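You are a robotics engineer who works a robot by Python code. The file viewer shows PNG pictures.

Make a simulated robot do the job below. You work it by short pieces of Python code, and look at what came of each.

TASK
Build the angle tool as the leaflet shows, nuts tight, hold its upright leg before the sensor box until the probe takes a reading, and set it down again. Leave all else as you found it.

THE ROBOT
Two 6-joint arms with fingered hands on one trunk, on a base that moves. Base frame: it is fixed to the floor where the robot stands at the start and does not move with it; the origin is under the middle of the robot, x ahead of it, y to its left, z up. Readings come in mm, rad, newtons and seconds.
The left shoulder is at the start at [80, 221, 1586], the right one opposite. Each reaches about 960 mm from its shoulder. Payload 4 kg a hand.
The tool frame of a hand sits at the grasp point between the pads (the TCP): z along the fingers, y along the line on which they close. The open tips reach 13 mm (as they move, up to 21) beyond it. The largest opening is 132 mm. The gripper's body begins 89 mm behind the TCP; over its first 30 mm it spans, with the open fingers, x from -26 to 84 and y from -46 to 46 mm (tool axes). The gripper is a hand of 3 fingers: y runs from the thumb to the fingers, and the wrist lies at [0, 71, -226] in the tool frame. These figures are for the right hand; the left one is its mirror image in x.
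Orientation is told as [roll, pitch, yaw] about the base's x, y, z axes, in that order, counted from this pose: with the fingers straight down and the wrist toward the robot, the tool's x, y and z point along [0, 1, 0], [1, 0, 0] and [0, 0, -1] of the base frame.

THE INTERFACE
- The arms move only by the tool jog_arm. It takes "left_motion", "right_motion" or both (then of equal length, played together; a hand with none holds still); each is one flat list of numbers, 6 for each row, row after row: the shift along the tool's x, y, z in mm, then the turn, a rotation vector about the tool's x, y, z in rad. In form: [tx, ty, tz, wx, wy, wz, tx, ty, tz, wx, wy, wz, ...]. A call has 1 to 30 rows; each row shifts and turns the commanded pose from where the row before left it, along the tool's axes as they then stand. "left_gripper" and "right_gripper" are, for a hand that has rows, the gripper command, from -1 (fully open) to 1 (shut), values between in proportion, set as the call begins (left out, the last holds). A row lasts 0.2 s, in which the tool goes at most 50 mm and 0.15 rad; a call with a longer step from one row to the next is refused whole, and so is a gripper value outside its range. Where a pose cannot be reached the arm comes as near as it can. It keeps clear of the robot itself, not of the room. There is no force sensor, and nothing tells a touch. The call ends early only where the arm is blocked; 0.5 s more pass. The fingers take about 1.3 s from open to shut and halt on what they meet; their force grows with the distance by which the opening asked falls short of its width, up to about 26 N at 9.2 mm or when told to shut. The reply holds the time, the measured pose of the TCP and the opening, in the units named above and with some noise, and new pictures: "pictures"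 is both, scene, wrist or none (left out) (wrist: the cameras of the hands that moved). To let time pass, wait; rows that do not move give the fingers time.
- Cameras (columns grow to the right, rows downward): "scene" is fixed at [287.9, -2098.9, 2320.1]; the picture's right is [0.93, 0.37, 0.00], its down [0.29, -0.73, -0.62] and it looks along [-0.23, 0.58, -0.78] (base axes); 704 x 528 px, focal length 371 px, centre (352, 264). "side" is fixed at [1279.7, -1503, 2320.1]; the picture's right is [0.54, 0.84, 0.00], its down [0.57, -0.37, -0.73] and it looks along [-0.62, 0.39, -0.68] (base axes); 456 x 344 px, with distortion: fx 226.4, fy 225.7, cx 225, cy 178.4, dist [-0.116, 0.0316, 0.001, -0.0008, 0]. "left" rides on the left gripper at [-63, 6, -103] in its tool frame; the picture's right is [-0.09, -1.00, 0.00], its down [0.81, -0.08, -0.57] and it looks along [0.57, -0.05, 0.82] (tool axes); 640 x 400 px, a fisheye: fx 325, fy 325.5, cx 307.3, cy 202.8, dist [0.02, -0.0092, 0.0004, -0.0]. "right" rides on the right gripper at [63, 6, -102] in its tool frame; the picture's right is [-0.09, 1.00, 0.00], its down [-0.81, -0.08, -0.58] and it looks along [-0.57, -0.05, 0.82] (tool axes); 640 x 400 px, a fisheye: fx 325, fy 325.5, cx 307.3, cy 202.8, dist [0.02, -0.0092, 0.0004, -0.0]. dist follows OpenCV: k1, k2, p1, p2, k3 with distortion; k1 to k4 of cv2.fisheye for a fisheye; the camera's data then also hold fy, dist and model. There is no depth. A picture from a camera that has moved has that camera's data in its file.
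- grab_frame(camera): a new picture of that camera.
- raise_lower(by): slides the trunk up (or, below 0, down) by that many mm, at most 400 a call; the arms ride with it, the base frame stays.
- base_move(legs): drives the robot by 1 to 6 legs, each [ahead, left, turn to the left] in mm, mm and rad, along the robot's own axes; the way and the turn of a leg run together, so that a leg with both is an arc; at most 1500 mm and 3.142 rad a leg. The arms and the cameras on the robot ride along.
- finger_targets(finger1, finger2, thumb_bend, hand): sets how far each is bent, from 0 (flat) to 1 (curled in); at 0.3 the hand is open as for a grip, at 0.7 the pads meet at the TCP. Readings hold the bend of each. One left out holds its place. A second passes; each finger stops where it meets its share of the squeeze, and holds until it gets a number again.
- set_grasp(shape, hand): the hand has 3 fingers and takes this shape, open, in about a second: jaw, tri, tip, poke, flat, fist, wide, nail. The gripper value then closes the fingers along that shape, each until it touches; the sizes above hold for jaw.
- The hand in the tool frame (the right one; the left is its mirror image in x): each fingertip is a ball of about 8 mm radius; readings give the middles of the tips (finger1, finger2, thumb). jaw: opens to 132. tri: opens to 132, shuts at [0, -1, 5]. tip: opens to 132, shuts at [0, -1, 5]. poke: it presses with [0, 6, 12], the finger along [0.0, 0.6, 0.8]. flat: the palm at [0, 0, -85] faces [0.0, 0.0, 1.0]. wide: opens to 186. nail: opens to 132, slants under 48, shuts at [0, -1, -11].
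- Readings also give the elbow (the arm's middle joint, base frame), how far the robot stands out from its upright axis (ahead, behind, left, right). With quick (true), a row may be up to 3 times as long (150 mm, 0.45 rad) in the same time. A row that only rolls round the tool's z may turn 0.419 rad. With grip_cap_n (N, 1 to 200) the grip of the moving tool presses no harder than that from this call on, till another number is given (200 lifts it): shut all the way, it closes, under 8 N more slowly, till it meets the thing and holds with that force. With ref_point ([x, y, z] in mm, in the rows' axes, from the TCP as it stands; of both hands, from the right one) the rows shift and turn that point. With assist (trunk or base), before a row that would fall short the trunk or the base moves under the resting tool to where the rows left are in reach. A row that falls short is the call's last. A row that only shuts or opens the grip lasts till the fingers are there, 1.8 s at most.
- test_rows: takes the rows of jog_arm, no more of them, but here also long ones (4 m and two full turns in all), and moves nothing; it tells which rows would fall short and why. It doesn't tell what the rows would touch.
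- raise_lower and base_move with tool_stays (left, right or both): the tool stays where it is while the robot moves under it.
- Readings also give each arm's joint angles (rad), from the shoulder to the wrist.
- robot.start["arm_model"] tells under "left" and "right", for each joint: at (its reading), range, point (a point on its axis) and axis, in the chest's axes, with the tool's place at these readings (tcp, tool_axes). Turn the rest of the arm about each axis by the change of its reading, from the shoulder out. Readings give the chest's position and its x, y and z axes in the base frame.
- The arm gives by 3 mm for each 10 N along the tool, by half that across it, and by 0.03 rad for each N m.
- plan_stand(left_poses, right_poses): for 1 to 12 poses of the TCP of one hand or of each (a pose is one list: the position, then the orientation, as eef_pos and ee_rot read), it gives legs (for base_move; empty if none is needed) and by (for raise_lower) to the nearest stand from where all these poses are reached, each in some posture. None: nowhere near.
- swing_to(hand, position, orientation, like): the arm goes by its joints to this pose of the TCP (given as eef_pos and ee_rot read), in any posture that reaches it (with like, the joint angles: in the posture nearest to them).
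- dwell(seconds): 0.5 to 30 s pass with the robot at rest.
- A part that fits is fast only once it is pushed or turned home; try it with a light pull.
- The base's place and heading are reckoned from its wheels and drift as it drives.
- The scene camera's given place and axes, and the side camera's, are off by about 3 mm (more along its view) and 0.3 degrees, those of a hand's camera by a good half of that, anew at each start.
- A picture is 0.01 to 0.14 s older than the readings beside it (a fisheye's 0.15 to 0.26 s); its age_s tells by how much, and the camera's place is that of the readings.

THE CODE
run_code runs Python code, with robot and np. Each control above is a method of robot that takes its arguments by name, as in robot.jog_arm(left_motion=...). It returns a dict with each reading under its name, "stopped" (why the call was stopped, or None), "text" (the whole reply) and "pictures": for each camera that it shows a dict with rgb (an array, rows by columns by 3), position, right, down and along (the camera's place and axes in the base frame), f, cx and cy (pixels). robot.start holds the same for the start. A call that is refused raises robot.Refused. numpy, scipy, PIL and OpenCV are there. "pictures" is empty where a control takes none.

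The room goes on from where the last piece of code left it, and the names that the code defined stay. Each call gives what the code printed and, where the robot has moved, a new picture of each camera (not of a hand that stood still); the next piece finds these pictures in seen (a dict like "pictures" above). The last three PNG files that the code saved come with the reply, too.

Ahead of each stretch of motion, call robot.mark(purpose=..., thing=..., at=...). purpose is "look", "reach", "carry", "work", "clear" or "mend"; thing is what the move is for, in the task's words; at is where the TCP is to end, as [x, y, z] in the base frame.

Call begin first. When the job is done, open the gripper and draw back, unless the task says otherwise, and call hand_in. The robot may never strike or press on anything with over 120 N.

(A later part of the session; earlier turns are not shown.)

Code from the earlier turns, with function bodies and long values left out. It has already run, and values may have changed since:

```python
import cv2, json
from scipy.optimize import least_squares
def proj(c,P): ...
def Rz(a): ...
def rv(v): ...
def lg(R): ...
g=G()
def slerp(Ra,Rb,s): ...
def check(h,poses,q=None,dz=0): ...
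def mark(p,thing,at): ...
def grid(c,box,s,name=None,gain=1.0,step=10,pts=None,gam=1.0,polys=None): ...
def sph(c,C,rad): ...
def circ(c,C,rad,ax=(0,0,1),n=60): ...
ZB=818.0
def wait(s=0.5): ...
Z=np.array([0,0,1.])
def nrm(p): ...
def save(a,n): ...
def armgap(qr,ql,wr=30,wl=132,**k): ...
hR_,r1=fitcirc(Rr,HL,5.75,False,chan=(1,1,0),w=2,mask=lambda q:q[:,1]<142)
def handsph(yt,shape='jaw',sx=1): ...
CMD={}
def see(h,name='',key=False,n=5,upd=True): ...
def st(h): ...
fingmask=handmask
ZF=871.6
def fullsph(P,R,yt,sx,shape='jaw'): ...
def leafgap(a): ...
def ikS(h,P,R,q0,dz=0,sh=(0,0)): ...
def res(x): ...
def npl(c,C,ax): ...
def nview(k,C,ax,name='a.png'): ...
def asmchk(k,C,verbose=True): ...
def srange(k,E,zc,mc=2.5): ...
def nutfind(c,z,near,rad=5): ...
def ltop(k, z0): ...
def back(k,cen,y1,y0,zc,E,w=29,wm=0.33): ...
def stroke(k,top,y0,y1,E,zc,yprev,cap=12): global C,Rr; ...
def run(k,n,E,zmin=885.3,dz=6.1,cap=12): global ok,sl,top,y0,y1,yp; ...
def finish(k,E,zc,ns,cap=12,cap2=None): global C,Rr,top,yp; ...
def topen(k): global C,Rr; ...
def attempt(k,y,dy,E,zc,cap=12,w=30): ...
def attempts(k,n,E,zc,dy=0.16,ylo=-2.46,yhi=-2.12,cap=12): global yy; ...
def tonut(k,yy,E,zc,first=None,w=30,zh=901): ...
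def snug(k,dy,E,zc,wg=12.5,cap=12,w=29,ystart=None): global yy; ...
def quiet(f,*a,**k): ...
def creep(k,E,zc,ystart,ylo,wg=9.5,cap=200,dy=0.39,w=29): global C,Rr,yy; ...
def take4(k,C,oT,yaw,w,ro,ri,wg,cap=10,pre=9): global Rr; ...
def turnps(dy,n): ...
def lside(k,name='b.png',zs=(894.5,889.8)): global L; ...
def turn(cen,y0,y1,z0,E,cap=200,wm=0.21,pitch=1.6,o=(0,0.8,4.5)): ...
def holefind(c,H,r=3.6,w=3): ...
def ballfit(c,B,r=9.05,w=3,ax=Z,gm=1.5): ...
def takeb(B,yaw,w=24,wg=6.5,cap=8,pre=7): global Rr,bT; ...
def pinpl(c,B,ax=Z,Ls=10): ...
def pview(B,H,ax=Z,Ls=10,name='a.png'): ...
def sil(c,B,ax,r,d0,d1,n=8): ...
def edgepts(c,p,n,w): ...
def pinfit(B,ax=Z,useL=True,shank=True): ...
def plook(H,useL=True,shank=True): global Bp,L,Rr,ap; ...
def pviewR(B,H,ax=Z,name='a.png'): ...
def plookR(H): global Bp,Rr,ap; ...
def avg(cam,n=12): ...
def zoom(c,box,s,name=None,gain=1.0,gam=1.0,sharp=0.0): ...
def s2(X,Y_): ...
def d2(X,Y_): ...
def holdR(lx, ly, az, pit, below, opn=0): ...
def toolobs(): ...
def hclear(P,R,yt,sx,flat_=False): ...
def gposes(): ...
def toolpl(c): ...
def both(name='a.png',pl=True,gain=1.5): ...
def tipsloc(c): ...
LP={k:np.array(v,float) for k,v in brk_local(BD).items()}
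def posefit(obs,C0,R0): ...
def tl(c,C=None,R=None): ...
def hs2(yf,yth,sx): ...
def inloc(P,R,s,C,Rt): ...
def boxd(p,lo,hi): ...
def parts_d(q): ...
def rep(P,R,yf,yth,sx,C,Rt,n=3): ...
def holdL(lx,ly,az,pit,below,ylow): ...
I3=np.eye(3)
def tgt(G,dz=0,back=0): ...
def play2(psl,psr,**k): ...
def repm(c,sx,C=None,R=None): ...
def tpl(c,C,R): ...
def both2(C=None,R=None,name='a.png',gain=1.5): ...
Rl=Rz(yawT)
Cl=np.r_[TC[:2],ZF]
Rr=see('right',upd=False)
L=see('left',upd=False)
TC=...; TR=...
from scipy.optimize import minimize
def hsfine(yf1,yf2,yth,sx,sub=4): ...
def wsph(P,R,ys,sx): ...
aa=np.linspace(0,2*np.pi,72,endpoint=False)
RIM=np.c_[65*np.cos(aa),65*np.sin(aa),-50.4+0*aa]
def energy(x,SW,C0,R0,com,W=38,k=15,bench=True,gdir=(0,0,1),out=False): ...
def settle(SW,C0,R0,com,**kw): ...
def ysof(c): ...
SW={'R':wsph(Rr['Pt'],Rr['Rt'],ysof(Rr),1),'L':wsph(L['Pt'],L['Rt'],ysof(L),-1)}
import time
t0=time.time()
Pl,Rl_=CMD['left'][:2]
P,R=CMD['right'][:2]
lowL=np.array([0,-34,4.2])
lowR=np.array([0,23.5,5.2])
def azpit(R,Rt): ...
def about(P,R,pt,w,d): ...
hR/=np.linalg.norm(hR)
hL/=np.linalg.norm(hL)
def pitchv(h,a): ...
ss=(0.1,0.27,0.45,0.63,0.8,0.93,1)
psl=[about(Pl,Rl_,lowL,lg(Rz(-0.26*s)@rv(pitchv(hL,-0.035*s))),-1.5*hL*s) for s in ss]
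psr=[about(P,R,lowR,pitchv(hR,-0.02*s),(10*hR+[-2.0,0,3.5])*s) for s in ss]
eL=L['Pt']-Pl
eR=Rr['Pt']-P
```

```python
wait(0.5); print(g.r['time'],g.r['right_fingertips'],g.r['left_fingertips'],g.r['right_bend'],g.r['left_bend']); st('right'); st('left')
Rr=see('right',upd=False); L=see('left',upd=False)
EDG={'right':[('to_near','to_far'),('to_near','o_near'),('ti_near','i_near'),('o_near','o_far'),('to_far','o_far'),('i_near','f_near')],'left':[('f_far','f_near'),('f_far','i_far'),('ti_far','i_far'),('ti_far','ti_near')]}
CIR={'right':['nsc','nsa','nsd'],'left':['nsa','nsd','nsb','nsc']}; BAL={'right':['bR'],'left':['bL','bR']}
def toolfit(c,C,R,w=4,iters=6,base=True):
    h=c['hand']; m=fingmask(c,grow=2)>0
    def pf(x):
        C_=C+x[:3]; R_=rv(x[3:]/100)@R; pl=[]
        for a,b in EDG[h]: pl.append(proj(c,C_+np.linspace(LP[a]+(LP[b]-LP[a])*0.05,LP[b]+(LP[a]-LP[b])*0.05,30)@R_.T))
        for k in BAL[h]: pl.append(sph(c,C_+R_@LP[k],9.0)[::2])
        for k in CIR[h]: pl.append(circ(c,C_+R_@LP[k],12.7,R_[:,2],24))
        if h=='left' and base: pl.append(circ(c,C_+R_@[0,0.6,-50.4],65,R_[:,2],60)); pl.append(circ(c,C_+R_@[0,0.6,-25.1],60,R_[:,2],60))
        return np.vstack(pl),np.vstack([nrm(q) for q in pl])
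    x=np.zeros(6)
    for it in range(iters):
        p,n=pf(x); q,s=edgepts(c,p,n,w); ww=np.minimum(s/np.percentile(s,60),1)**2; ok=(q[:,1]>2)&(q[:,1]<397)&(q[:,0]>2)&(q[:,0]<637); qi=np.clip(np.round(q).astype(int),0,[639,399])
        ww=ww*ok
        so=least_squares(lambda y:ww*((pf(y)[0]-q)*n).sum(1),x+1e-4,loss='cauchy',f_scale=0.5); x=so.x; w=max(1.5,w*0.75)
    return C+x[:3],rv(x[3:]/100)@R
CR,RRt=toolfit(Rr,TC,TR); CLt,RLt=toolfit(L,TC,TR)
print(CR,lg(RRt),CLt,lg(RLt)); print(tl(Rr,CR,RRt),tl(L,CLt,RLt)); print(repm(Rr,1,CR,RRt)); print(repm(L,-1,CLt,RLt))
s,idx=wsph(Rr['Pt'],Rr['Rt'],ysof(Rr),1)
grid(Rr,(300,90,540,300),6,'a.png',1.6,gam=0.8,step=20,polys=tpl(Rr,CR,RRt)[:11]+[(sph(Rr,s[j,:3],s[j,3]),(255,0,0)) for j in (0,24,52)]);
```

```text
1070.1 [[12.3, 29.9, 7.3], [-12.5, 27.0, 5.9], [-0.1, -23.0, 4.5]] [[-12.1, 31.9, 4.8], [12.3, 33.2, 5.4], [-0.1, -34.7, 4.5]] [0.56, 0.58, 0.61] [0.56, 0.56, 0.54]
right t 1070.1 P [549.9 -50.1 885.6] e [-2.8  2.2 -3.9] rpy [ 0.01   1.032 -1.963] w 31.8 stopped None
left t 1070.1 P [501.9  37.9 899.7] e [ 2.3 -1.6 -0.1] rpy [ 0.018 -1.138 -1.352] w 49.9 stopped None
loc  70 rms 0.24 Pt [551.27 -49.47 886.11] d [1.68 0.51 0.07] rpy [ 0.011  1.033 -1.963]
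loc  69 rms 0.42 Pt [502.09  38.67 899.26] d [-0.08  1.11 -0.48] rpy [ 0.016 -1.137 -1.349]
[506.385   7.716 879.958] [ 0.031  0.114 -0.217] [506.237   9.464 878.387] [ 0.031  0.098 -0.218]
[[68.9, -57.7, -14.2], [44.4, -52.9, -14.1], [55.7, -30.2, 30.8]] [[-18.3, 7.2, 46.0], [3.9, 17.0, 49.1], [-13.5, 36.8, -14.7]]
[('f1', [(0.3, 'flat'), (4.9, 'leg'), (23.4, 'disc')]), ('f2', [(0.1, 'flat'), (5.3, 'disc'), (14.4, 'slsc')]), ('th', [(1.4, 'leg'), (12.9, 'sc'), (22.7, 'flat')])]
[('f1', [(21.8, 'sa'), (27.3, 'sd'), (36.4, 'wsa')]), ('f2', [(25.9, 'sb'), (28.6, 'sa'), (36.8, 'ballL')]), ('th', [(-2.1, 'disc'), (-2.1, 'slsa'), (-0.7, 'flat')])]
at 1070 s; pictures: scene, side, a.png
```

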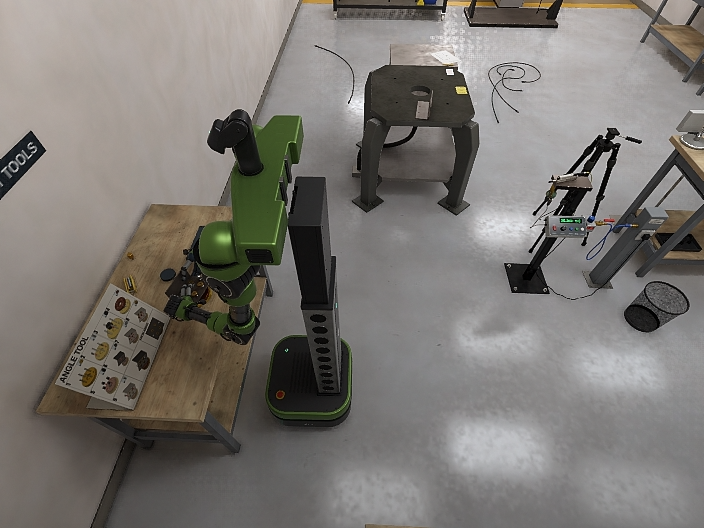

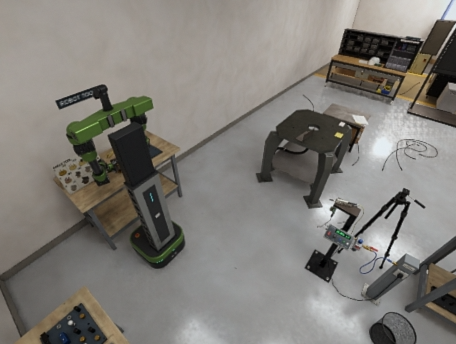

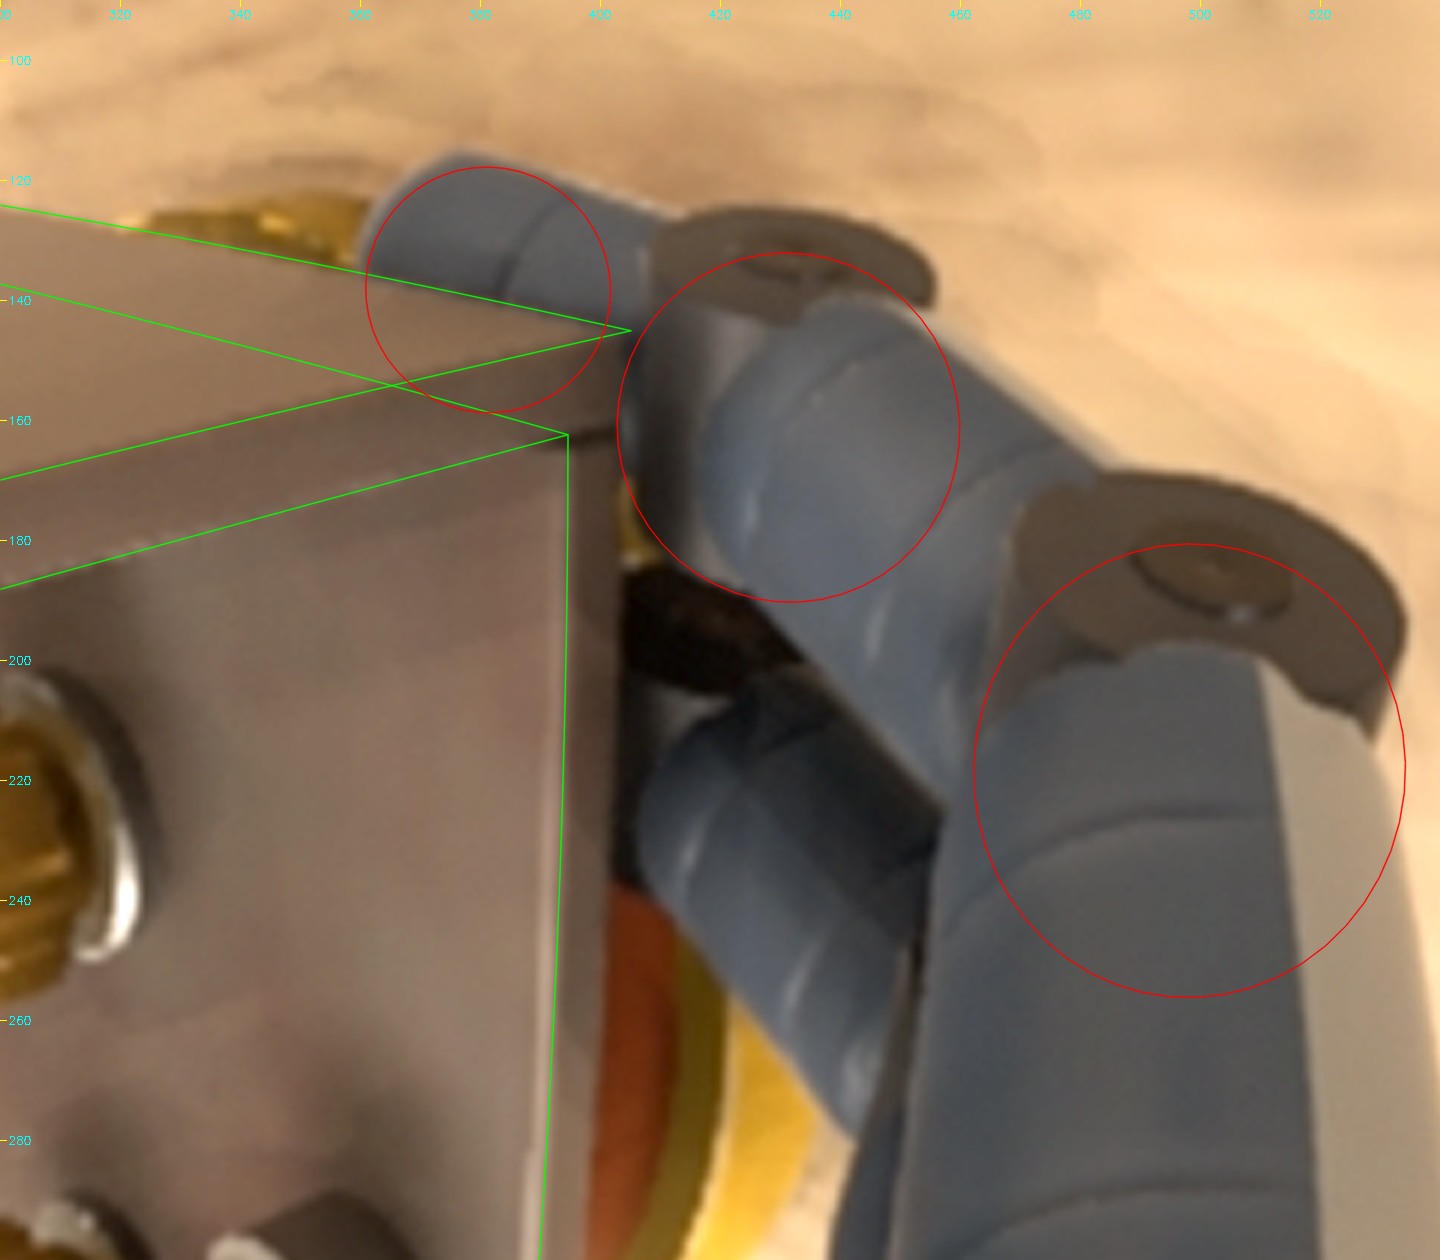

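```python
def cradle(h,cx,ly,az,pit,yt,roll=None):
    # jaw level, camera on top; tips of thumb and upper finger about (cx,ly); returns pose in the tool's frame (flat's top z=0)
    sx=1 if h=='right' else -1
    zt=np.array([np.cos(az)*np.cos(pit),np.sin(az)*np.cos(pit),-np.sin(pit)]); up=Z-zt*(Z@zt); up/=np.linalg.norm(up)
    x=up*sx; R=np.c_[x,np.cross(zt,x),zt]; ye=np.interp(yt,[20,38.8,74.6],[34.9,49.4,68.1])
    ro=np.arctan2(12,2*ye) if roll is None else roll; R=R@rv([0,0,sx*ro])
    mid=np.array([6*sx,0,4.3]); return np.array([cx,ly,-21.])-R@mid,R
for h,s in (('right',1),('left',-1)):
    P,R=cradle(h,8.6,-59*s,1.57*s,0.33,42); print(h,[(P+R@np.array(t)).round(1) for t in ([12*s,42,4.8],[-12*s,42,4.8],[0,-43,3.8],[0,71,-226],[63*s,6,-102])])
def bestik(h,P,R,dz,sh):
    out=[]
    s=1 if h=='right' else -1
    for q0 in ([0.4*s,0.3*s,0,0.8,1.6*s,-1.6,1.0*s],[0.2*s,0.1*s,0,1.3,1.0*s,-1.2,0.],[0.3*s,0,0,1.2,2.0*s,-1.3,-0.8*s],[0,0,0,1.4,-1.5*s,1.3,2.5*s]):
        q,e,m=ikS(h,P,R,q0,dz,sh)
        if e<0.002: out.append((round(m,2),q.round(2).tolist()))
    return max(out) if out else None
for yawt,cen in ((0.0,(500,0)),(0.2,(480,0))):
  for dz in (0,-100,-200,-300):
    for sh in ((0,0),(0,-146)):
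        o=[]
        for h,s in (('right',1),('left',-1)):
            P,R=cradle(h,8.6,-59*s,1.57*s,0.33,42); o.append(bestik(h,np.r_[cen,ZF]+Rz(yawt)@P,Rz(yawt)@R,dz,sh))
        print(yawt,dz,sh,o)
```

```text
right [array([ 51. , -58.2, -20.2]), array([ 48.2, -65.9, -42.7]), array([-34.8, -59.7, -21.7]), array([  78.2, -281.5,   40.2]), array([  21.1, -141.5,   66.3])]
left [array([ 51. ,  58.2, -20.2]), array([ 48.2,  65.9, -42.7]), array([-34.8,  59.7, -21.7]), array([ 78.2, 281.5,  40.2]), array([ 21.1, 141.5,  66.3])]
0.0 0 (0, 0) [None, None]
0.0 0 (0, -146) [None, None]
0.0 -100 (0, 0) [None, (np.float64(0.05), [-0.17, 0.51, 0.0, 0.61, 1.15, -1.95, -0.29])]
0.0 -100 (0, -146) [(np.float64(-0.18), [0.12, 0.49, 0.0, 0.64, 0.96, -2.18, -0.42]), (np.float64(-0.18), [0.12, 0.49, 0.0, 0.63, 0.95, -2.19, -0.43])]
0.0 -200 (0, 0) [(np.float64(-0.58), [0.39, 0.47, 0.0, 0.99, 1.02, -2.58, -0.23]), (np.float64(-0.08), [-0.17, 0.35, 0.0, 1.16, 1.34, -2.09, 0.14])]
0.0 -200 (0, -146) [(np.float64(-0.36), [0.12, 0.34, 0.0, 1.18, 1.26, -2.36, 0.05]), (np.float64(-0.36), [0.12, 0.34, 0.0, 1.18, 1.26, -2.37, 0.04])]
0.0 -300 (0, 0) [(np.float64(-0.67), [0.39, 0.44, 0.0, 1.32, 1.55, -2.67, 0.37]), (np.float64(-0.13), [-0.17, 0.35, 0.0, 1.46, 1.51, -2.13, 0.48])]
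0.0 -300 (0, -146) [(np.float64(-0.4), [0.12, 0.34, 0.0, 1.48, 1.57, -2.41, 0.47]), (np.float64(-0.41), [0.13, 0.34, 0.0, 1.47, 1.58, -2.41, 0.47])]
0.2 0 (0, 0) [None, None]
0.2 0 (0, -146) [None, None]
0.2 -100 (0, 0) [None, (np.float64(0.18), [-0.17, 0.2, 0.0, 1.08, 1.3, -1.83, -0.05])]
0.2 -100 (0, -146) [None, (np.float64(-0.13), [0.17, 0.2, 0.0, 1.08, 1.15, -2.14, -0.18])]
0.2 -200 (0, 0) [(np.float64(-0.65), [0.33, 0.57, 0.0, 0.82, 0.76, -2.65, -0.51]), (np.float64(0.1), [-0.17, 0.12, 0.0, 1.48, 1.39, -1.9, 0.27])]
0.2 -200 (0, -146) [(np.float64(-0.48), [0.07, 0.45, 0.0, 1.01, 1.13, -2.48, -0.12]), (np.float64(-0.23), [0.17, 0.12, 0.0, 1.48, 1.37, -2.24, 0.2])]
0.2 -300 (0, 0) [(np.float64(-0.8), [0.33, 0.52, 0.0, 1.2, 1.45, -2.81, 0.23]), (np.float64(0.07), [-0.17, 0.14, 0.0, 1.75, 1.5, -1.94, 0.58])]
0.2 -300 (0, -146) [(np.float64(-0.55), [0.07, 0.43, 0.0, 1.34, 1.55, -2.56, 0.39]), (np.float64(-0.26), [0.17, 0.14, 0.0, 1.75, 1.6, -2.26, 0.57])]
at 1070 s; pictures: none, as the robot has not moved
```

```python
TC=0.5*(CR+CLt); TR=slerp(RRt,RLt,0.5); yawT=float(np.arctan2(TR[1,0],TR[0,0])); Rl=Rz(yawT); Cl=np.r_[(TC-TR@[0,0,50.4])[:2],ZF]; print(Cl,yawT)
GLa=(-11,37.5,-1.14,0.36,'t',33.5); GRa=(52,-54,1.36,0.51,'f',22.5)
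for G,sx,ys in ((GLa,-1,(32.5,33.5)),(GRa,1,(22.5,23))):
    for dz in (-0.5,-1.5): print(rep(*tgt(G,dz),*ys,sx,Cl,Rl)[0])
Pl,Rl_=CMD['left'][:2]; P,R=CMD['right'][:2]; Pe,Re=tgt(GRa,-2.0); Pe2,Re2=tgt(GLa,-0.6)
print(Pe-P,lg(Re@R.T),Pe2-Pl,lg(Re2@Rl_.T),check('right',[(Pe,Re)]),check('left',[(Pe2,Re2)]))
```

```text
[501.202  10.717 871.6  ] -0.21676597698428832
[('f1', [(23.6, 'sa'), (32.0, 'sd'), (33.8, 'sb')]), ('f2', [(22.5, 'sb'), (30.5, 'sa'), (33.8, 'ballL')]), ('th', [(-2.2, 'disc'), (-0.1, 'flat'), (0.2, 'slsa')])]
[('f1', [(22.7, 'sa'), (31.2, 'sd'), (33.1, 'sb')]), ('f2', [(21.5, 'sb'), (29.8, 'sa'), (33.1, 'ballL')]), ('th', [(-3.1, 'disc'), (0.2, 'slsa'), (0.9, 'flat')])]
[('f1', [(0.5, 'flat'), (5.2, 'leg'), (18.1, 'disc')]), ('f2', [(0.5, 'flat'), (5.9, 'disc'), (9.3, 'slsc')]), ('th', [(0.5, 'leg'), (12.0, 'sc'), (19.1, 'flat')])]
[('f1', [(1.5, 'flat'), (6.2, 'leg'), (17.8, 'disc')]), ('f2', [(1.5, 'flat'), (5.0, 'disc'), (9.3, 'slsc')]), ('th', [(0.5, 'leg'), (11.5, 'sc'), (18.1, 'flat')])]
[ -9.547   5.326 -10.057] [ 0.027 -0.012 -0.02 ] [ 0.625  2.245 -9.184] [-0.078 -0.017 -0.01 ] {'margin': np.float64(0.3), 'err': np.float64(0.0), 'dq': np.float64(0.05), 'q': array([ 0.46,  0.34,  0.  ,  0.59,  1.7 , -1.71,  0.94])} {'margin': np.float64(0.87), 'err': np.float64(0.0), 'dq': np.float64(0.12), 'q': array([-0.35,  0.11,  0.  ,  1.28,  0.47, -1.13, -1.15])}
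at 1070 s; pictures: none, as the robot has not moved
```

```python
GLa=(-12.5,42,-1.14,0.385,'t',33.5); Pe2,Re2=tgt(GLa,-0.8); print(rep(Pe2,Re2,32.5,33.5,-1,Cl,Rl)[0])
ss=(0.08,0.22,0.4,0.58,0.75,0.9,1,1)
def lerp(P,R,Pe,Re,s,sz=None):
    sz=s if sz is None else sz; d=Pe-P; return P+d*[s,s,sz],slerp(R,Re,sz)
psl=[lerp(Pl,Rl_,Pe2,Re2,s*s,s) for s in ss]; psr=[lerp(P,R,Pe,Re,s) for s in ss]
mark('mend','angle tool',Pe); play2(psl,psr); wait(0.5); print(g.r['time'],g.r['right_fingertips'],g.r['left_fingertips'])
Rr=see('right',upd=False); L=see('left',upd=False); both2(Cl,Rl)
```

```text
[('f1', [(22.0, 'sa'), (32.6, 'sd'), (32.8, 'sb')]), ('f2', [(21.5, 'sb'), (29.0, 'sa'), (30.9, 'ballL')]), ('th', [(-0.7, 'disc'), (0.0, 'flat'), (1.9, 'slsa')])]
left 1072.4 e [ 0.3 -2.3 -0.5] [-0.007 -0.002  0.002] [[-12.1, 31.9, 4.8], [12.3, 33.2, 5.4], [0.0, -32.8, 4.1]] None
right 1072.4 e [-1.4 -1.  -1.4] [-0.    -0.003 -0.002] [[12.2, 20.8, 4.6], [-11.8, 21.1, 4.2], [0.5, -21.6, 3.4]] None
1072.9 [[11.7, 22.1, 6.5], [-11.6, 22.2, 4.9], [-0.8, -22.3, 3.6]] [[-12.1, 31.9, 4.8], [12.3, 33.2, 5.4], [0.0, -32.8, 4.1]]
loc  60 rms 0.20 Pt [543.02 -47.39 877.29] d [ 0.5  -0.39 -0.42] rpy [-0.001  1.061 -2.001]
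loc  66 rms 0.46 Pt [500.61  44.25 889.18] d [ 0.42  2.28 -0.92] rpy [-0.003 -1.193 -1.35 ]
at 1073 s; pictures: scene, right, left, side, a.png
```

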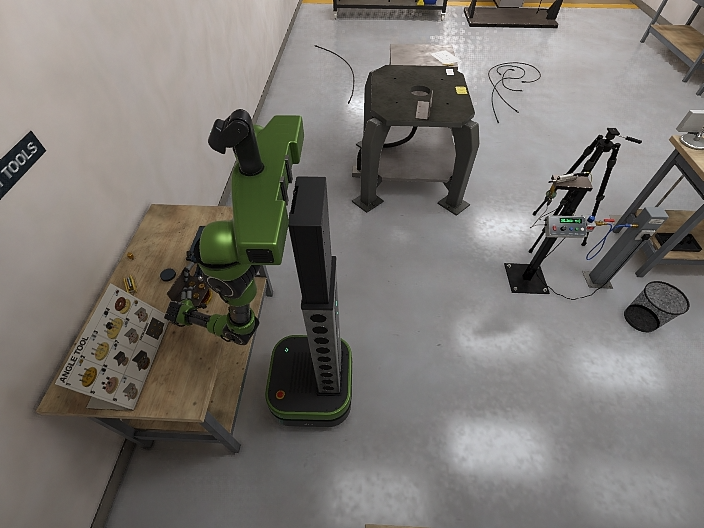

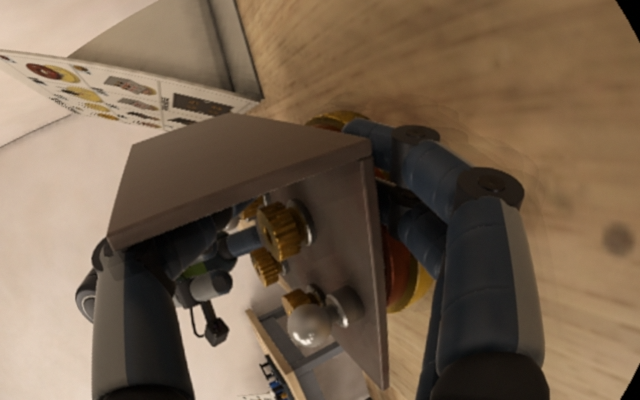

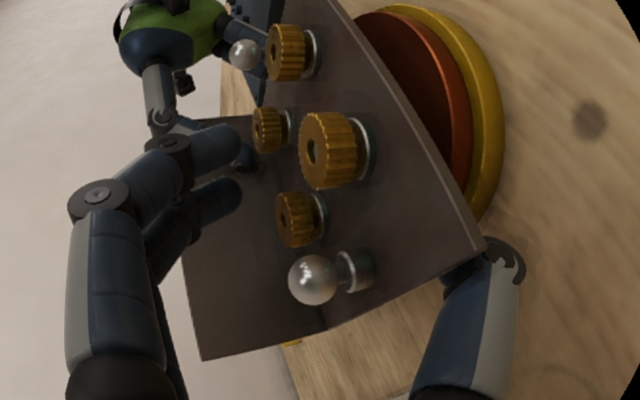

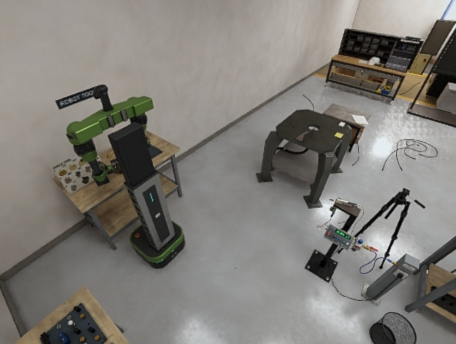

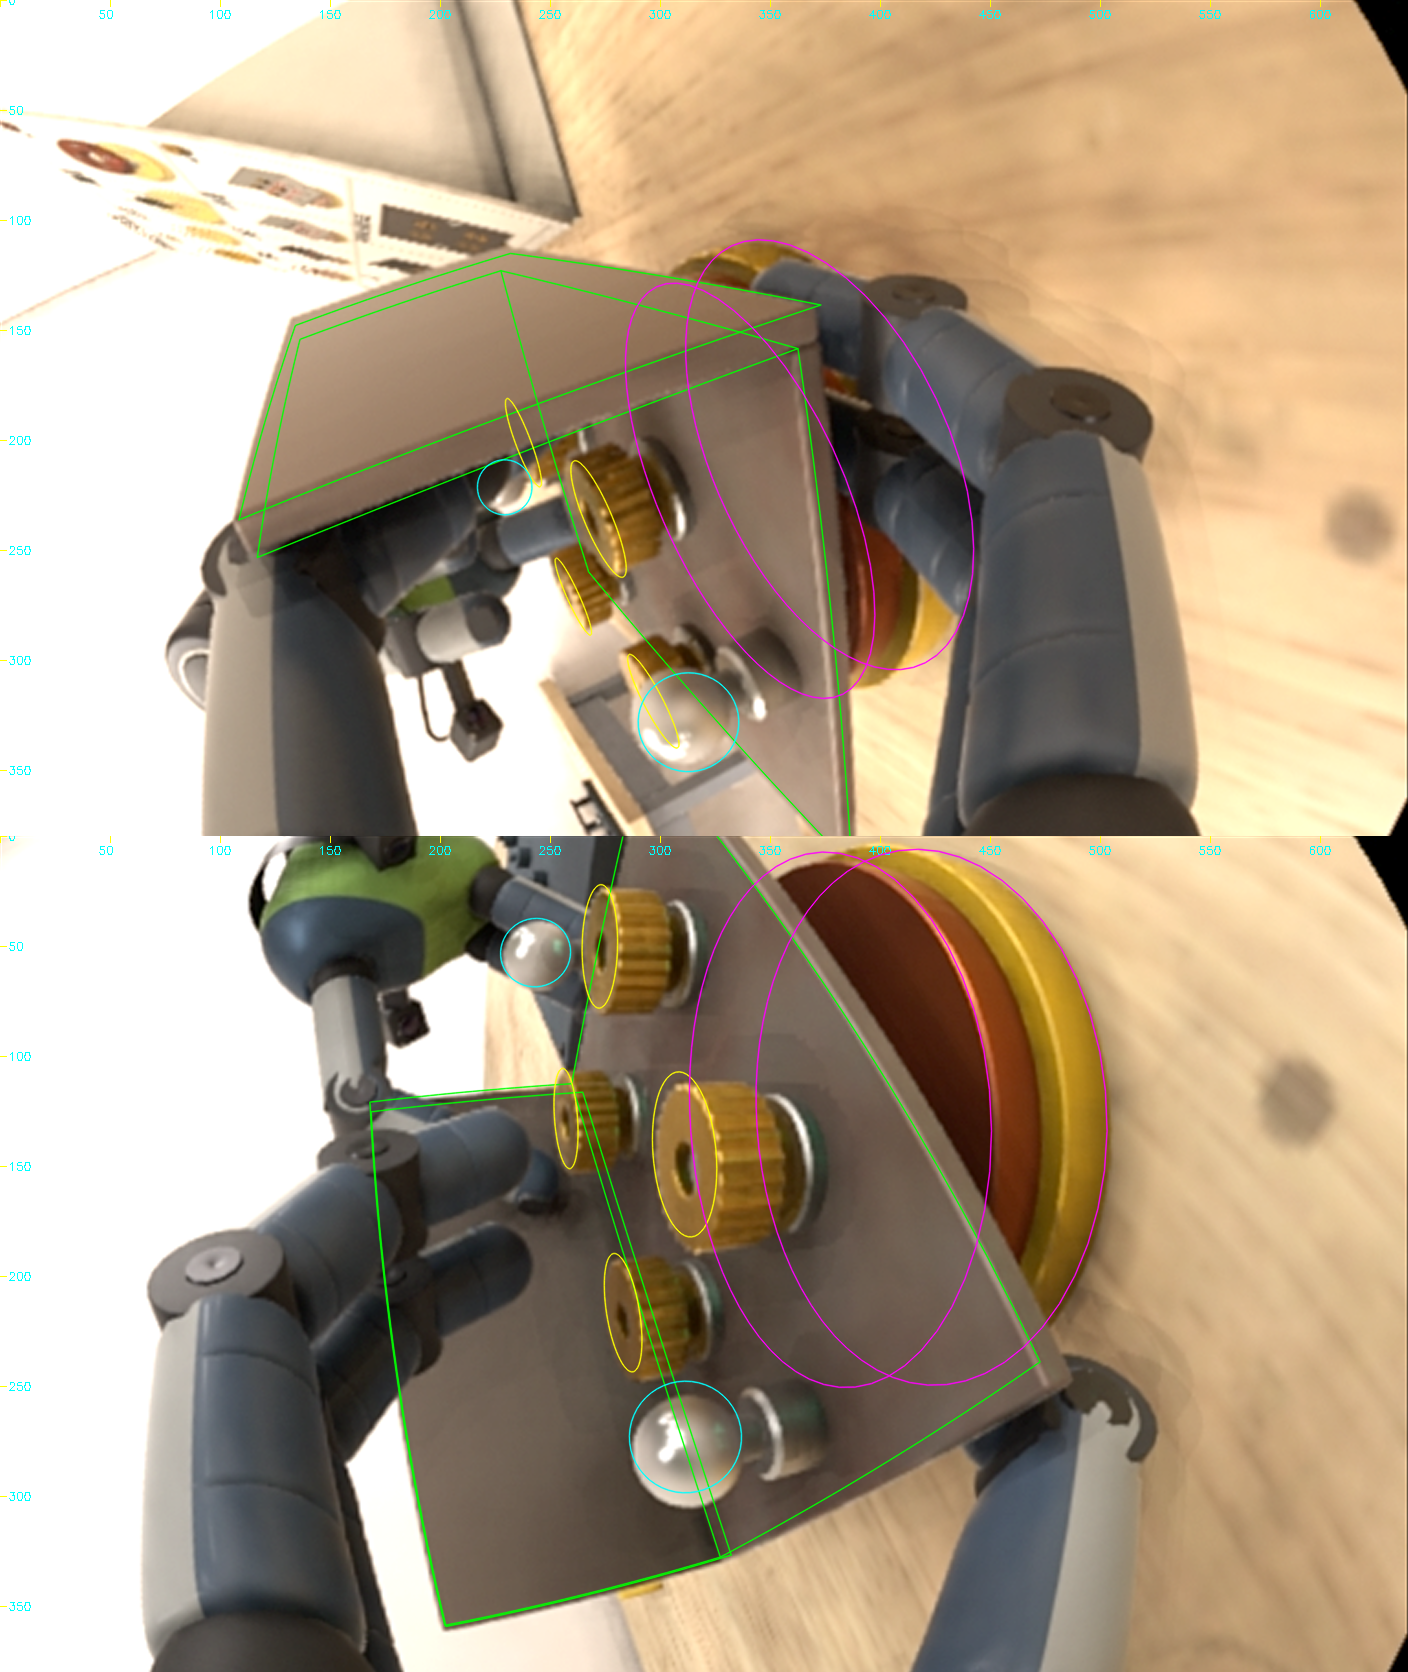

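```python
import inspect
Rr=see('right',upd=False); L=see('left',upd=False)
Cr_,Rr_=toolfit(Rr,Cl,Rl); Cl_,Rl_=toolfit(L,Cl,Rl)
print(Cr_.round(1),lg(Rr_).round(3)); print(Cl_.round(1),lg(Rl_).round(3))
both2(Cl,Rl,'a.png')
sc=avg('scene',6); sd=avg('side',6)
save(np.clip(cv2.resize(sc['rgb'],None,fx=2,fy=2,interpolation=cv2.INTER_LANCZOS4),0,255).astype(np.uint8),'b.png')
save(np.clip(cv2.resize(sd['rgb'],None,fx=3,fy=3,interpolation=cv2.INTER_LANCZOS4),0,255).astype(np.uint8),'c.png')
```

```text
loc  59 rms 0.20 Pt [543.02 -47.43 877.29] d [ 0.5  -0.44 -0.42] rpy [-0.001  1.061 -2.001]
loc  67 rms 0.44 Pt [500.61  44.27 889.19] d [ 0.42  2.3  -0.91] rpy [-0.003 -1.193 -1.35 ]
[502.6  11.  872.6] [ 0.002  0.008 -0.231]
[502.2  12.9 871.6] [-0.    -0.011 -0.231]
at 1073 s; pictures: a.png, b.png, c.png
```

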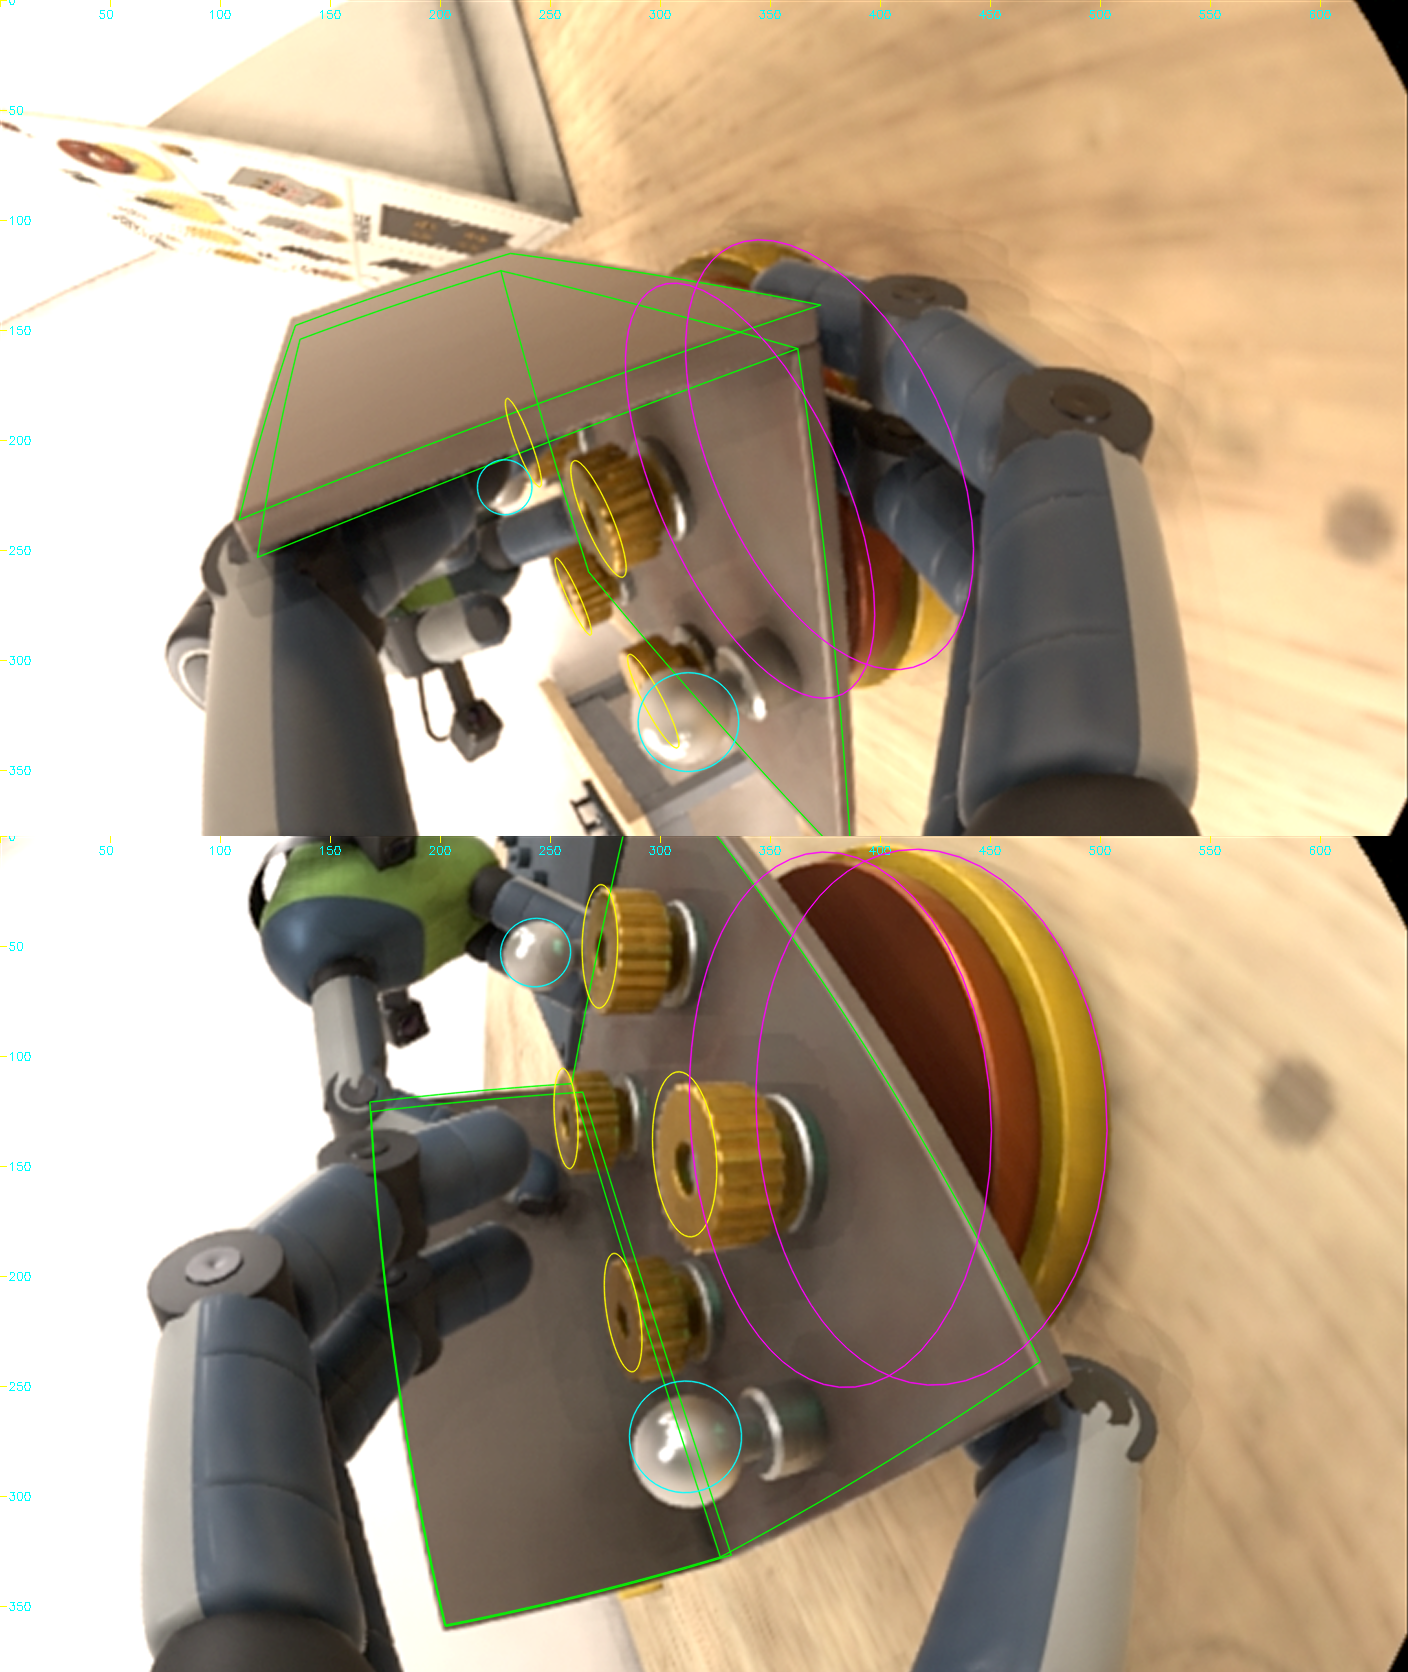

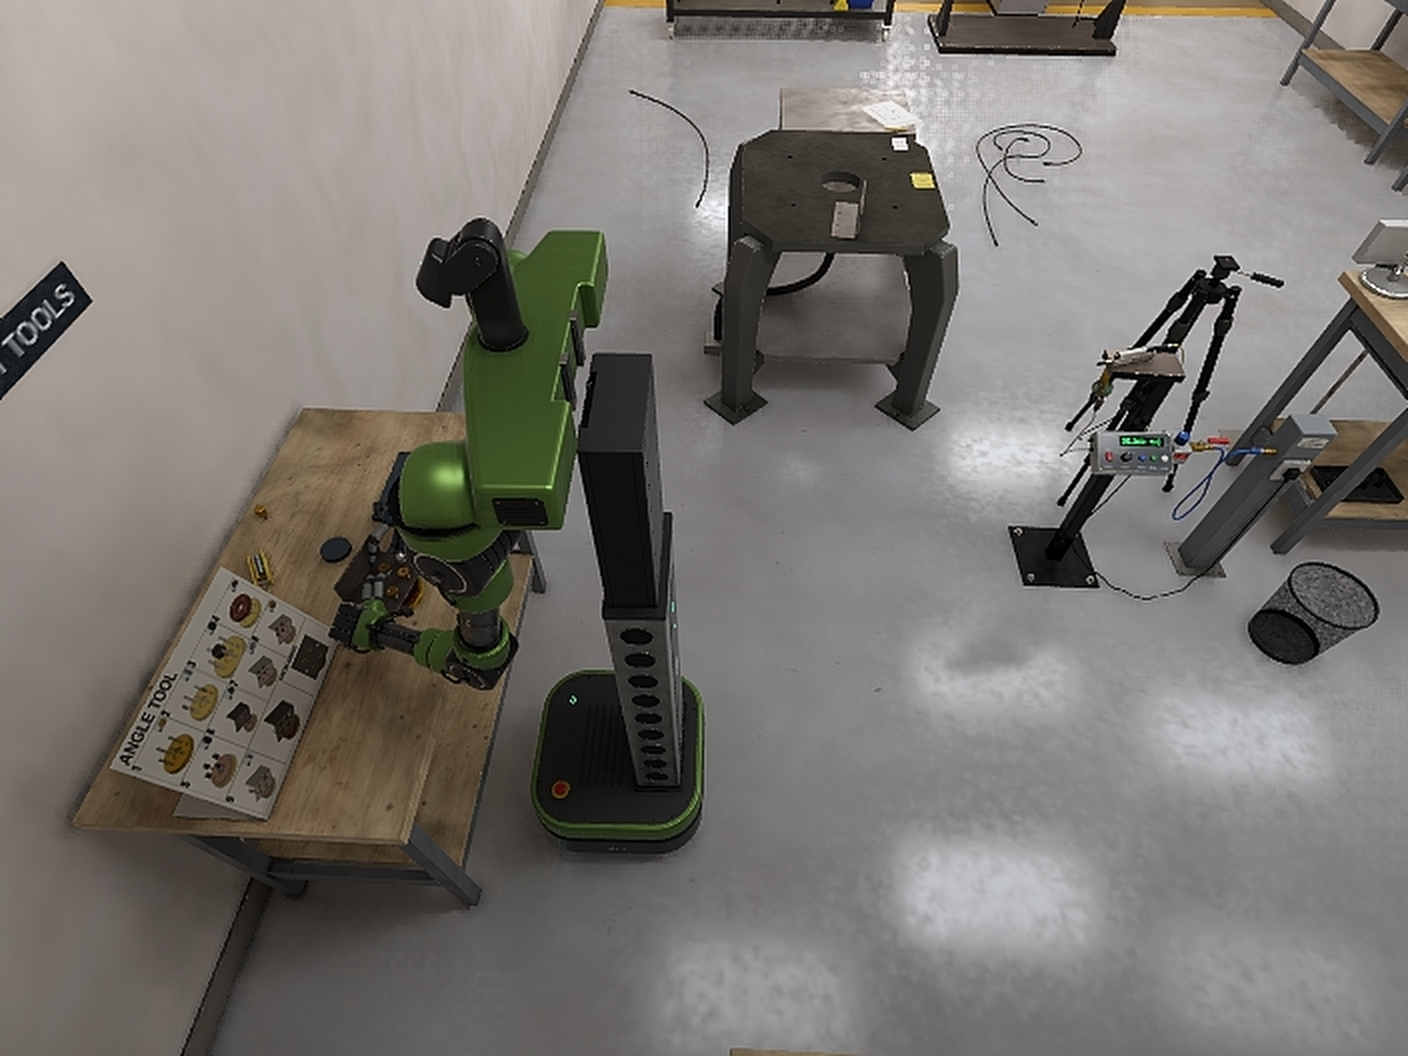

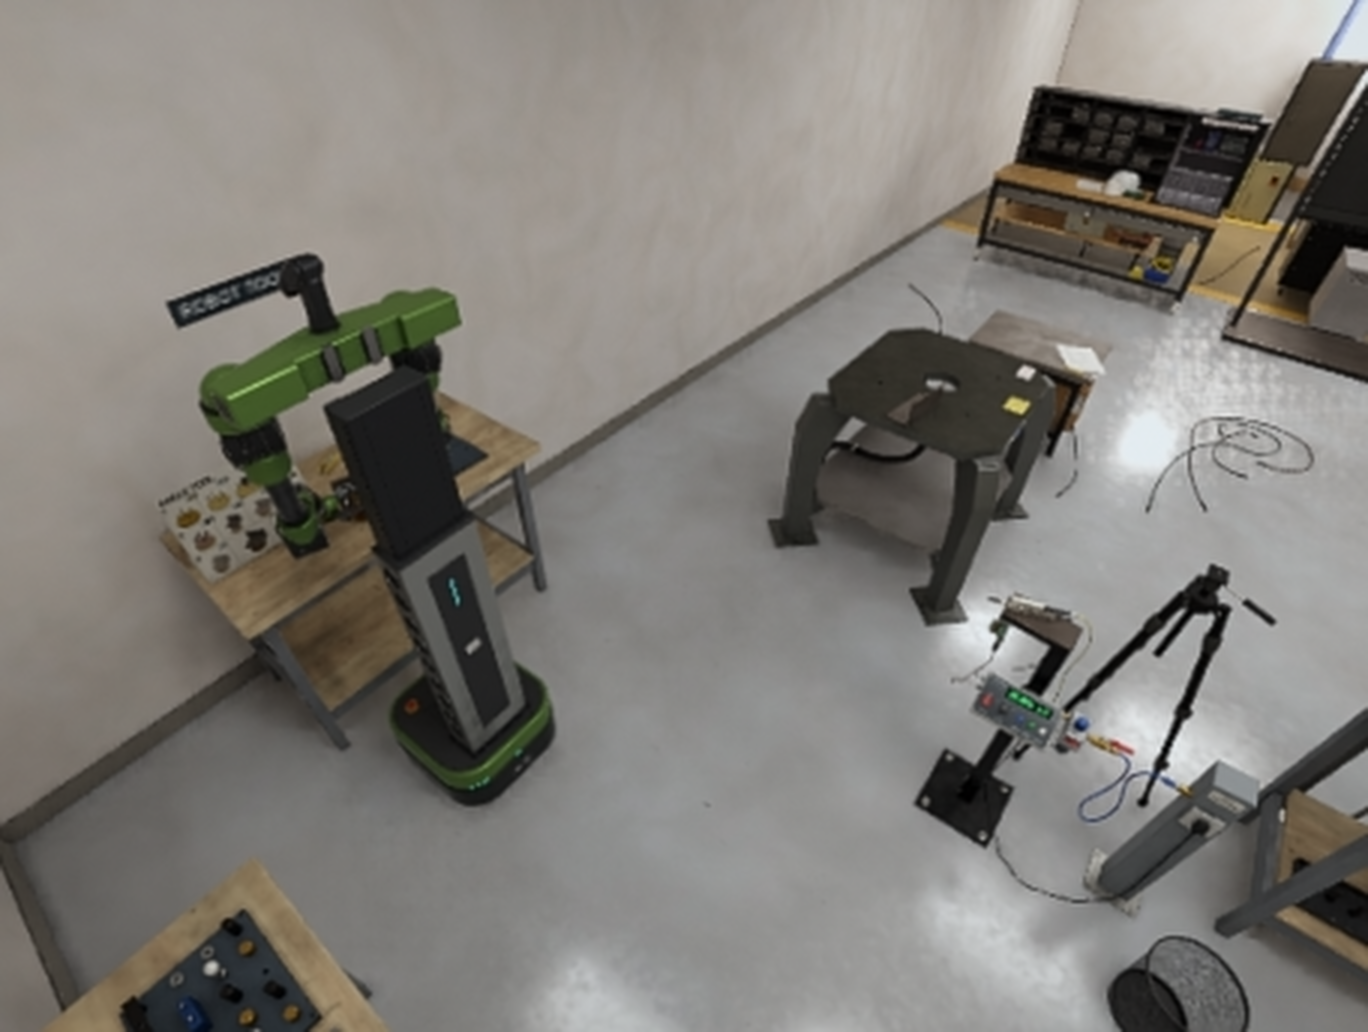

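```python
Cl=np.array([502.4,12.0,871.6]); yawT=-0.231; Rl=Rz(yawT)
print('tips R',tl(Rr,Cl,Rl),azpit(Rr['Rt'],Rl)); print('tips L',tl(L,Cl,Rl),azpit(L['Rt'],Rl))
print(repm(Rr,1,Cl,Rl)); print(repm(L,-1,Cl,Rl))
for h,c in (('right',Rr),('left',L)): print(h,(c['Pt']-CMD[h][0]).round(1),lg(c['Rt']@CMD[h][1].T).round(3))
for G in [(50.5,-42.5,1.33,0.47,'f',22.2),(50.5,-42.5,1.33,0.51,'f',22.2),(51,-45,1.36,0.47,'f',22.2),(50.5,-42.5,1.33,0.42,'f',22.2)]:
    P,R=tgt(G,-1); print(G,rep(P,R,22.2,22.3,1,Cl,Rl)[0])
for G in [(-12.5,42,-1.14,0.385,'t',32.8),(-13.5,42,-1.45,0.385,'t',32.8),(-13.5,42,-1.35,0.385,'t',32.8),(-13.5,42,-1.55,0.385,'t',32.8)]:
    P,R=tgt(G,0); print(G,rep(P,R,32.5,32.8,-1,Cl,Rl)[0])
```

```text
tips R [[63.6, -55.9, -16.8], [40.5, -52.7, -16.1], [55.1, -34.7, 23.4]] (1.373, 0.51)
tips L [[-13.0, 11.1, 45.5], [9.5, 20.8, 46.4], [-12.8, 38.5, -14.4]] (-1.122, 0.378)
[('f1', [(3.8, 'flat'), (8.6, 'leg'), (17.5, 'disc')]), ('f2', [(2.9, 'disc'), (3.9, 'flat'), (10.1, 'slsc')]), ('th', [(1.1, 'leg'), (10.2, 'sc'), (14.8, 'flat')])]
[('f1', [(21.0, 'sa'), (30.2, 'sd'), (32.6, 'sb')]), ('f2', [(21.5, 'sb'), (28.9, 'sa'), (32.5, 'ballL')]), ('th', [(-2.0, 'disc'), (-0.6, 'slsa'), (0.4, 'flat')])]
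right [-0.2 -0.4 -2.2] [ 0.     0.    -0.002]
left [ 0.7 -1.3 -1. ] [-0.007 -0.     0.004]
(50.5, -42.5, 1.33, 0.47, 'f', 22.2) [('f1', [(1.0, 'flat'), (6.0, 'leg'), (11.4, 'disc')]), ('f2', [(1.0, 'flat'), (1.0, 'slsc'), (1.7, 'disc')]), ('th', [(1.9, 'leg'), (10.4, 'sc'), (18.5, 'flat')])]
(50.5, -42.5, 1.33, 0.51, 'f', 22.2) [('f1', [(0.6, 'flat'), (6.0, 'leg'), (11.3, 'disc')]), ('f2', [(-0.4, 'flat'), (1.0, 'slsc'), (2.3, 'disc')]), ('th', [(1.5, 'leg'), (10.6, 'sc'), (17.7, 'flat')])]
(51, -45, 1.36, 0.47, 'f', 22.2) [('f1', [(1.0, 'flat'), (5.9, 'leg'), (12.6, 'disc')]), ('f2', [(1.0, 'flat'), (2.5, 'slsc'), (2.8, 'disc')]), ('th', [(2.0, 'leg'), (10.1, 'sc'), (18.5, 'flat')])]
(50.5, -42.5, 1.33, 0.42, 'f', 22.2) [('f1', [(1.0, 'flat'), (6.0, 'leg'), (11.6, 'disc')]), ('f2', [(1.0, 'disc'), (1.0, 'flat'), (1.0, 'slsc')]), ('th', [(2.4, 'leg'), (10.2, 'sc'), (19.4, 'flat')])]
(-12.5, 42, -1.14, 0.385, 't', 32.8) [('f1', [(22.1, 'sa'), (32.9, 'sb'), (32.9, 'sd')]), ('f2', [(21.7, 'sb'), (29.0, 'sa'), (30.8, 'ballL')]), ('th', [(-0.4, 'flat'), (-0.1, 'disc'), (1.9, 'slsa')])]
(-13.5, 42, -1.45, 0.385, 't', 32.8) [('f1', [(21.3, 'sa'), (32.5, 'sd'), (36.2, 'wsa')]), ('f2', [(24.3, 'sb'), (25.6, 'sa'), (34.4, 'ballL')]), ('th', [(-0.1, 'disc'), (-0.0, 'flat'), (0.7, 'slsa')])]
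(-13.5, 42, -1.35, 0.385, 't', 32.8) [('f1', [(21.4, 'sa'), (32.0, 'sd'), (36.3, 'wsa')]), ('f2', [(23.3, 'sb'), (26.5, 'sa'), (33.3, 'ballL')]), ('th', [(-0.0, 'disc'), (-0.0, 'flat'), (1.3, 'slsa')])]
(-13.5, 42, -1.55, 0.385, 't', 32.8) [('f1', [(21.3, 'sa'), (33.4, 'sd'), (36.1, 'wsa')]), ('f2', [(24.8, 'sa'), (25.6, 'sb'), (35.4, 'ballL')]), ('th', [(-0.2, 'disc'), (-0.0, 'flat'), (0.2, 'slsa')])]
at 1073 s; pictures: none, as the robot has not moved
```

```python
# anchor commands on tool-relative measurements
def relanchor(c,Cf,Rf):
    P=Cl+Rl@Rf.T@(c['Pt']-Cf); return P
PR0=Rr['Pt']+(Cl-Cr_)*[1,1,0.5]; PL0=L['Pt']+(Cl-Cl_)
CMDr=(PR0,Rr['Rt'].copy()); CMDl=(PL0,L['Rt'].copy())
print(PR0-CMD['right'][0],PL0-CMD['left'][0])
GRb=(50.7,-43.5,1.34,0.47,'f',22.2); GLb=(-13.5,42,-1.45,0.385,'t',32.8)
Pr,Rr2=tgt(GRb,-1.0); Pl,Rl2=tgt(GLb,-0.3)
n=8; ss=[0.5-0.5*np.cos(np.pi*(i+1)/n) for i in range(n)]
psr=[lerp(*CMDr,Pr,Rr2,s,min(1,s*1.6)) for s in ss]
tipL=np.array([0,-32.8,3.8]); F0=CMDl[0]+CMDl[1]@tipL; F1=Pl+Rl2@tipL
psl=[]
for s in ss:
    R_=slerp(CMDl[1],Rl2,s); F=F0+(F1-F0)*min(1,s*2.5); psl.append((F-R_@tipL,R_))
for p in psr: print([x[1][0] for x in rep(*p,22.2,22.3,1,Cl,Rl)[0]])
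for p in psl: print(rep(*p,32.5,32.8,-1,Cl,Rl,n=4)[0][2])
print(check('right',psr),check('left',psl))
for h in ('right','left'): print([j['range'] for j in robot.start['arm_model'][h]['joints']] if 'joints' in robot.start['arm_model'][h] else robot.start['arm_model'][h].keys())
```

```text
[-0.357  0.6   -2.707] [ 0.888 -2.155 -0.96 ]
[(4.2, 'flat'), (2.3, 'disc'), (1.5, 'leg')]
[(3.6, 'flat'), (2.4, 'disc'), (1.5, 'leg')]
[(2.7, 'flat'), (2.7, 'flat'), (1.5, 'leg')]
[(1.7, 'flat'), (1.7, 'flat'), (1.6, 'leg')]
[(1.0, 'flat'), (1.0, 'flat'), (1.7, 'leg')]
[(1.0, 'flat'), (1.0, 'flat'), (1.8, 'leg')]
[(1.0, 'flat'), (1.0, 'flat'), (1.9, 'leg')]
[(1.0, 'flat'), (1.0, 'flat'), (1.9, 'leg')]
('th', [(-2.1, 'disc'), (-0.6, 'slsa'), (0.2, 'flat'), (6.7, 'wsa')])
('th', [(-1.5, 'disc'), (-0.1, 'slsa'), (0.3, 'flat'), (6.6, 'wsa')])
('th', [(-0.8, 'disc'), (0.4, 'flat'), (0.7, 'slsa'), (6.7, 'wsa')])
('th', [(-0.3, 'disc'), (0.3, 'flat'), (1.3, 'slsa'), (6.7, 'wsa')])
('th', [(-0.3, 'disc'), (0.3, 'flat'), (1.3, 'slsa'), (6.7, 'wsa')])
('th', [(-0.3, 'disc'), (0.3, 'flat'), (1.0, 'slsa'), (6.4, 'shL')])
('th', [(-0.4, 'disc'), (0.3, 'flat'), (0.8, 'slsa'), (5.8, 'shL')])
('th', [(-0.4, 'disc'), (0.3, 'flat'), (0.7, 'slsa'), (5.6, 'shL')])
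{'margin': np.float64(0.3), 'err': np.float64(0.0), 'dq': np.float64(0.02), 'q': array([ 0.44,  0.32,  0.  ,  0.57,  1.76, -1.69,  0.9 ])} {'margin': np.float64(0.73), 'err': np.float64(0.0), 'dq': np.float64(0.07), 'q': array([-0.3 ,  0.26,  0.  ,  1.08,  0.5 , -1.28, -1.51])}
dict_keys(['at', 'range', 'point', 'axis', 'slides', 'tcp', 'tool_axes'])
dict_keys(['at', 'range', 'point', 'axis', 'slides', 'tcp', 'tool_axes'])
at 1073 s; pictures: none, as the robot has not moved
```

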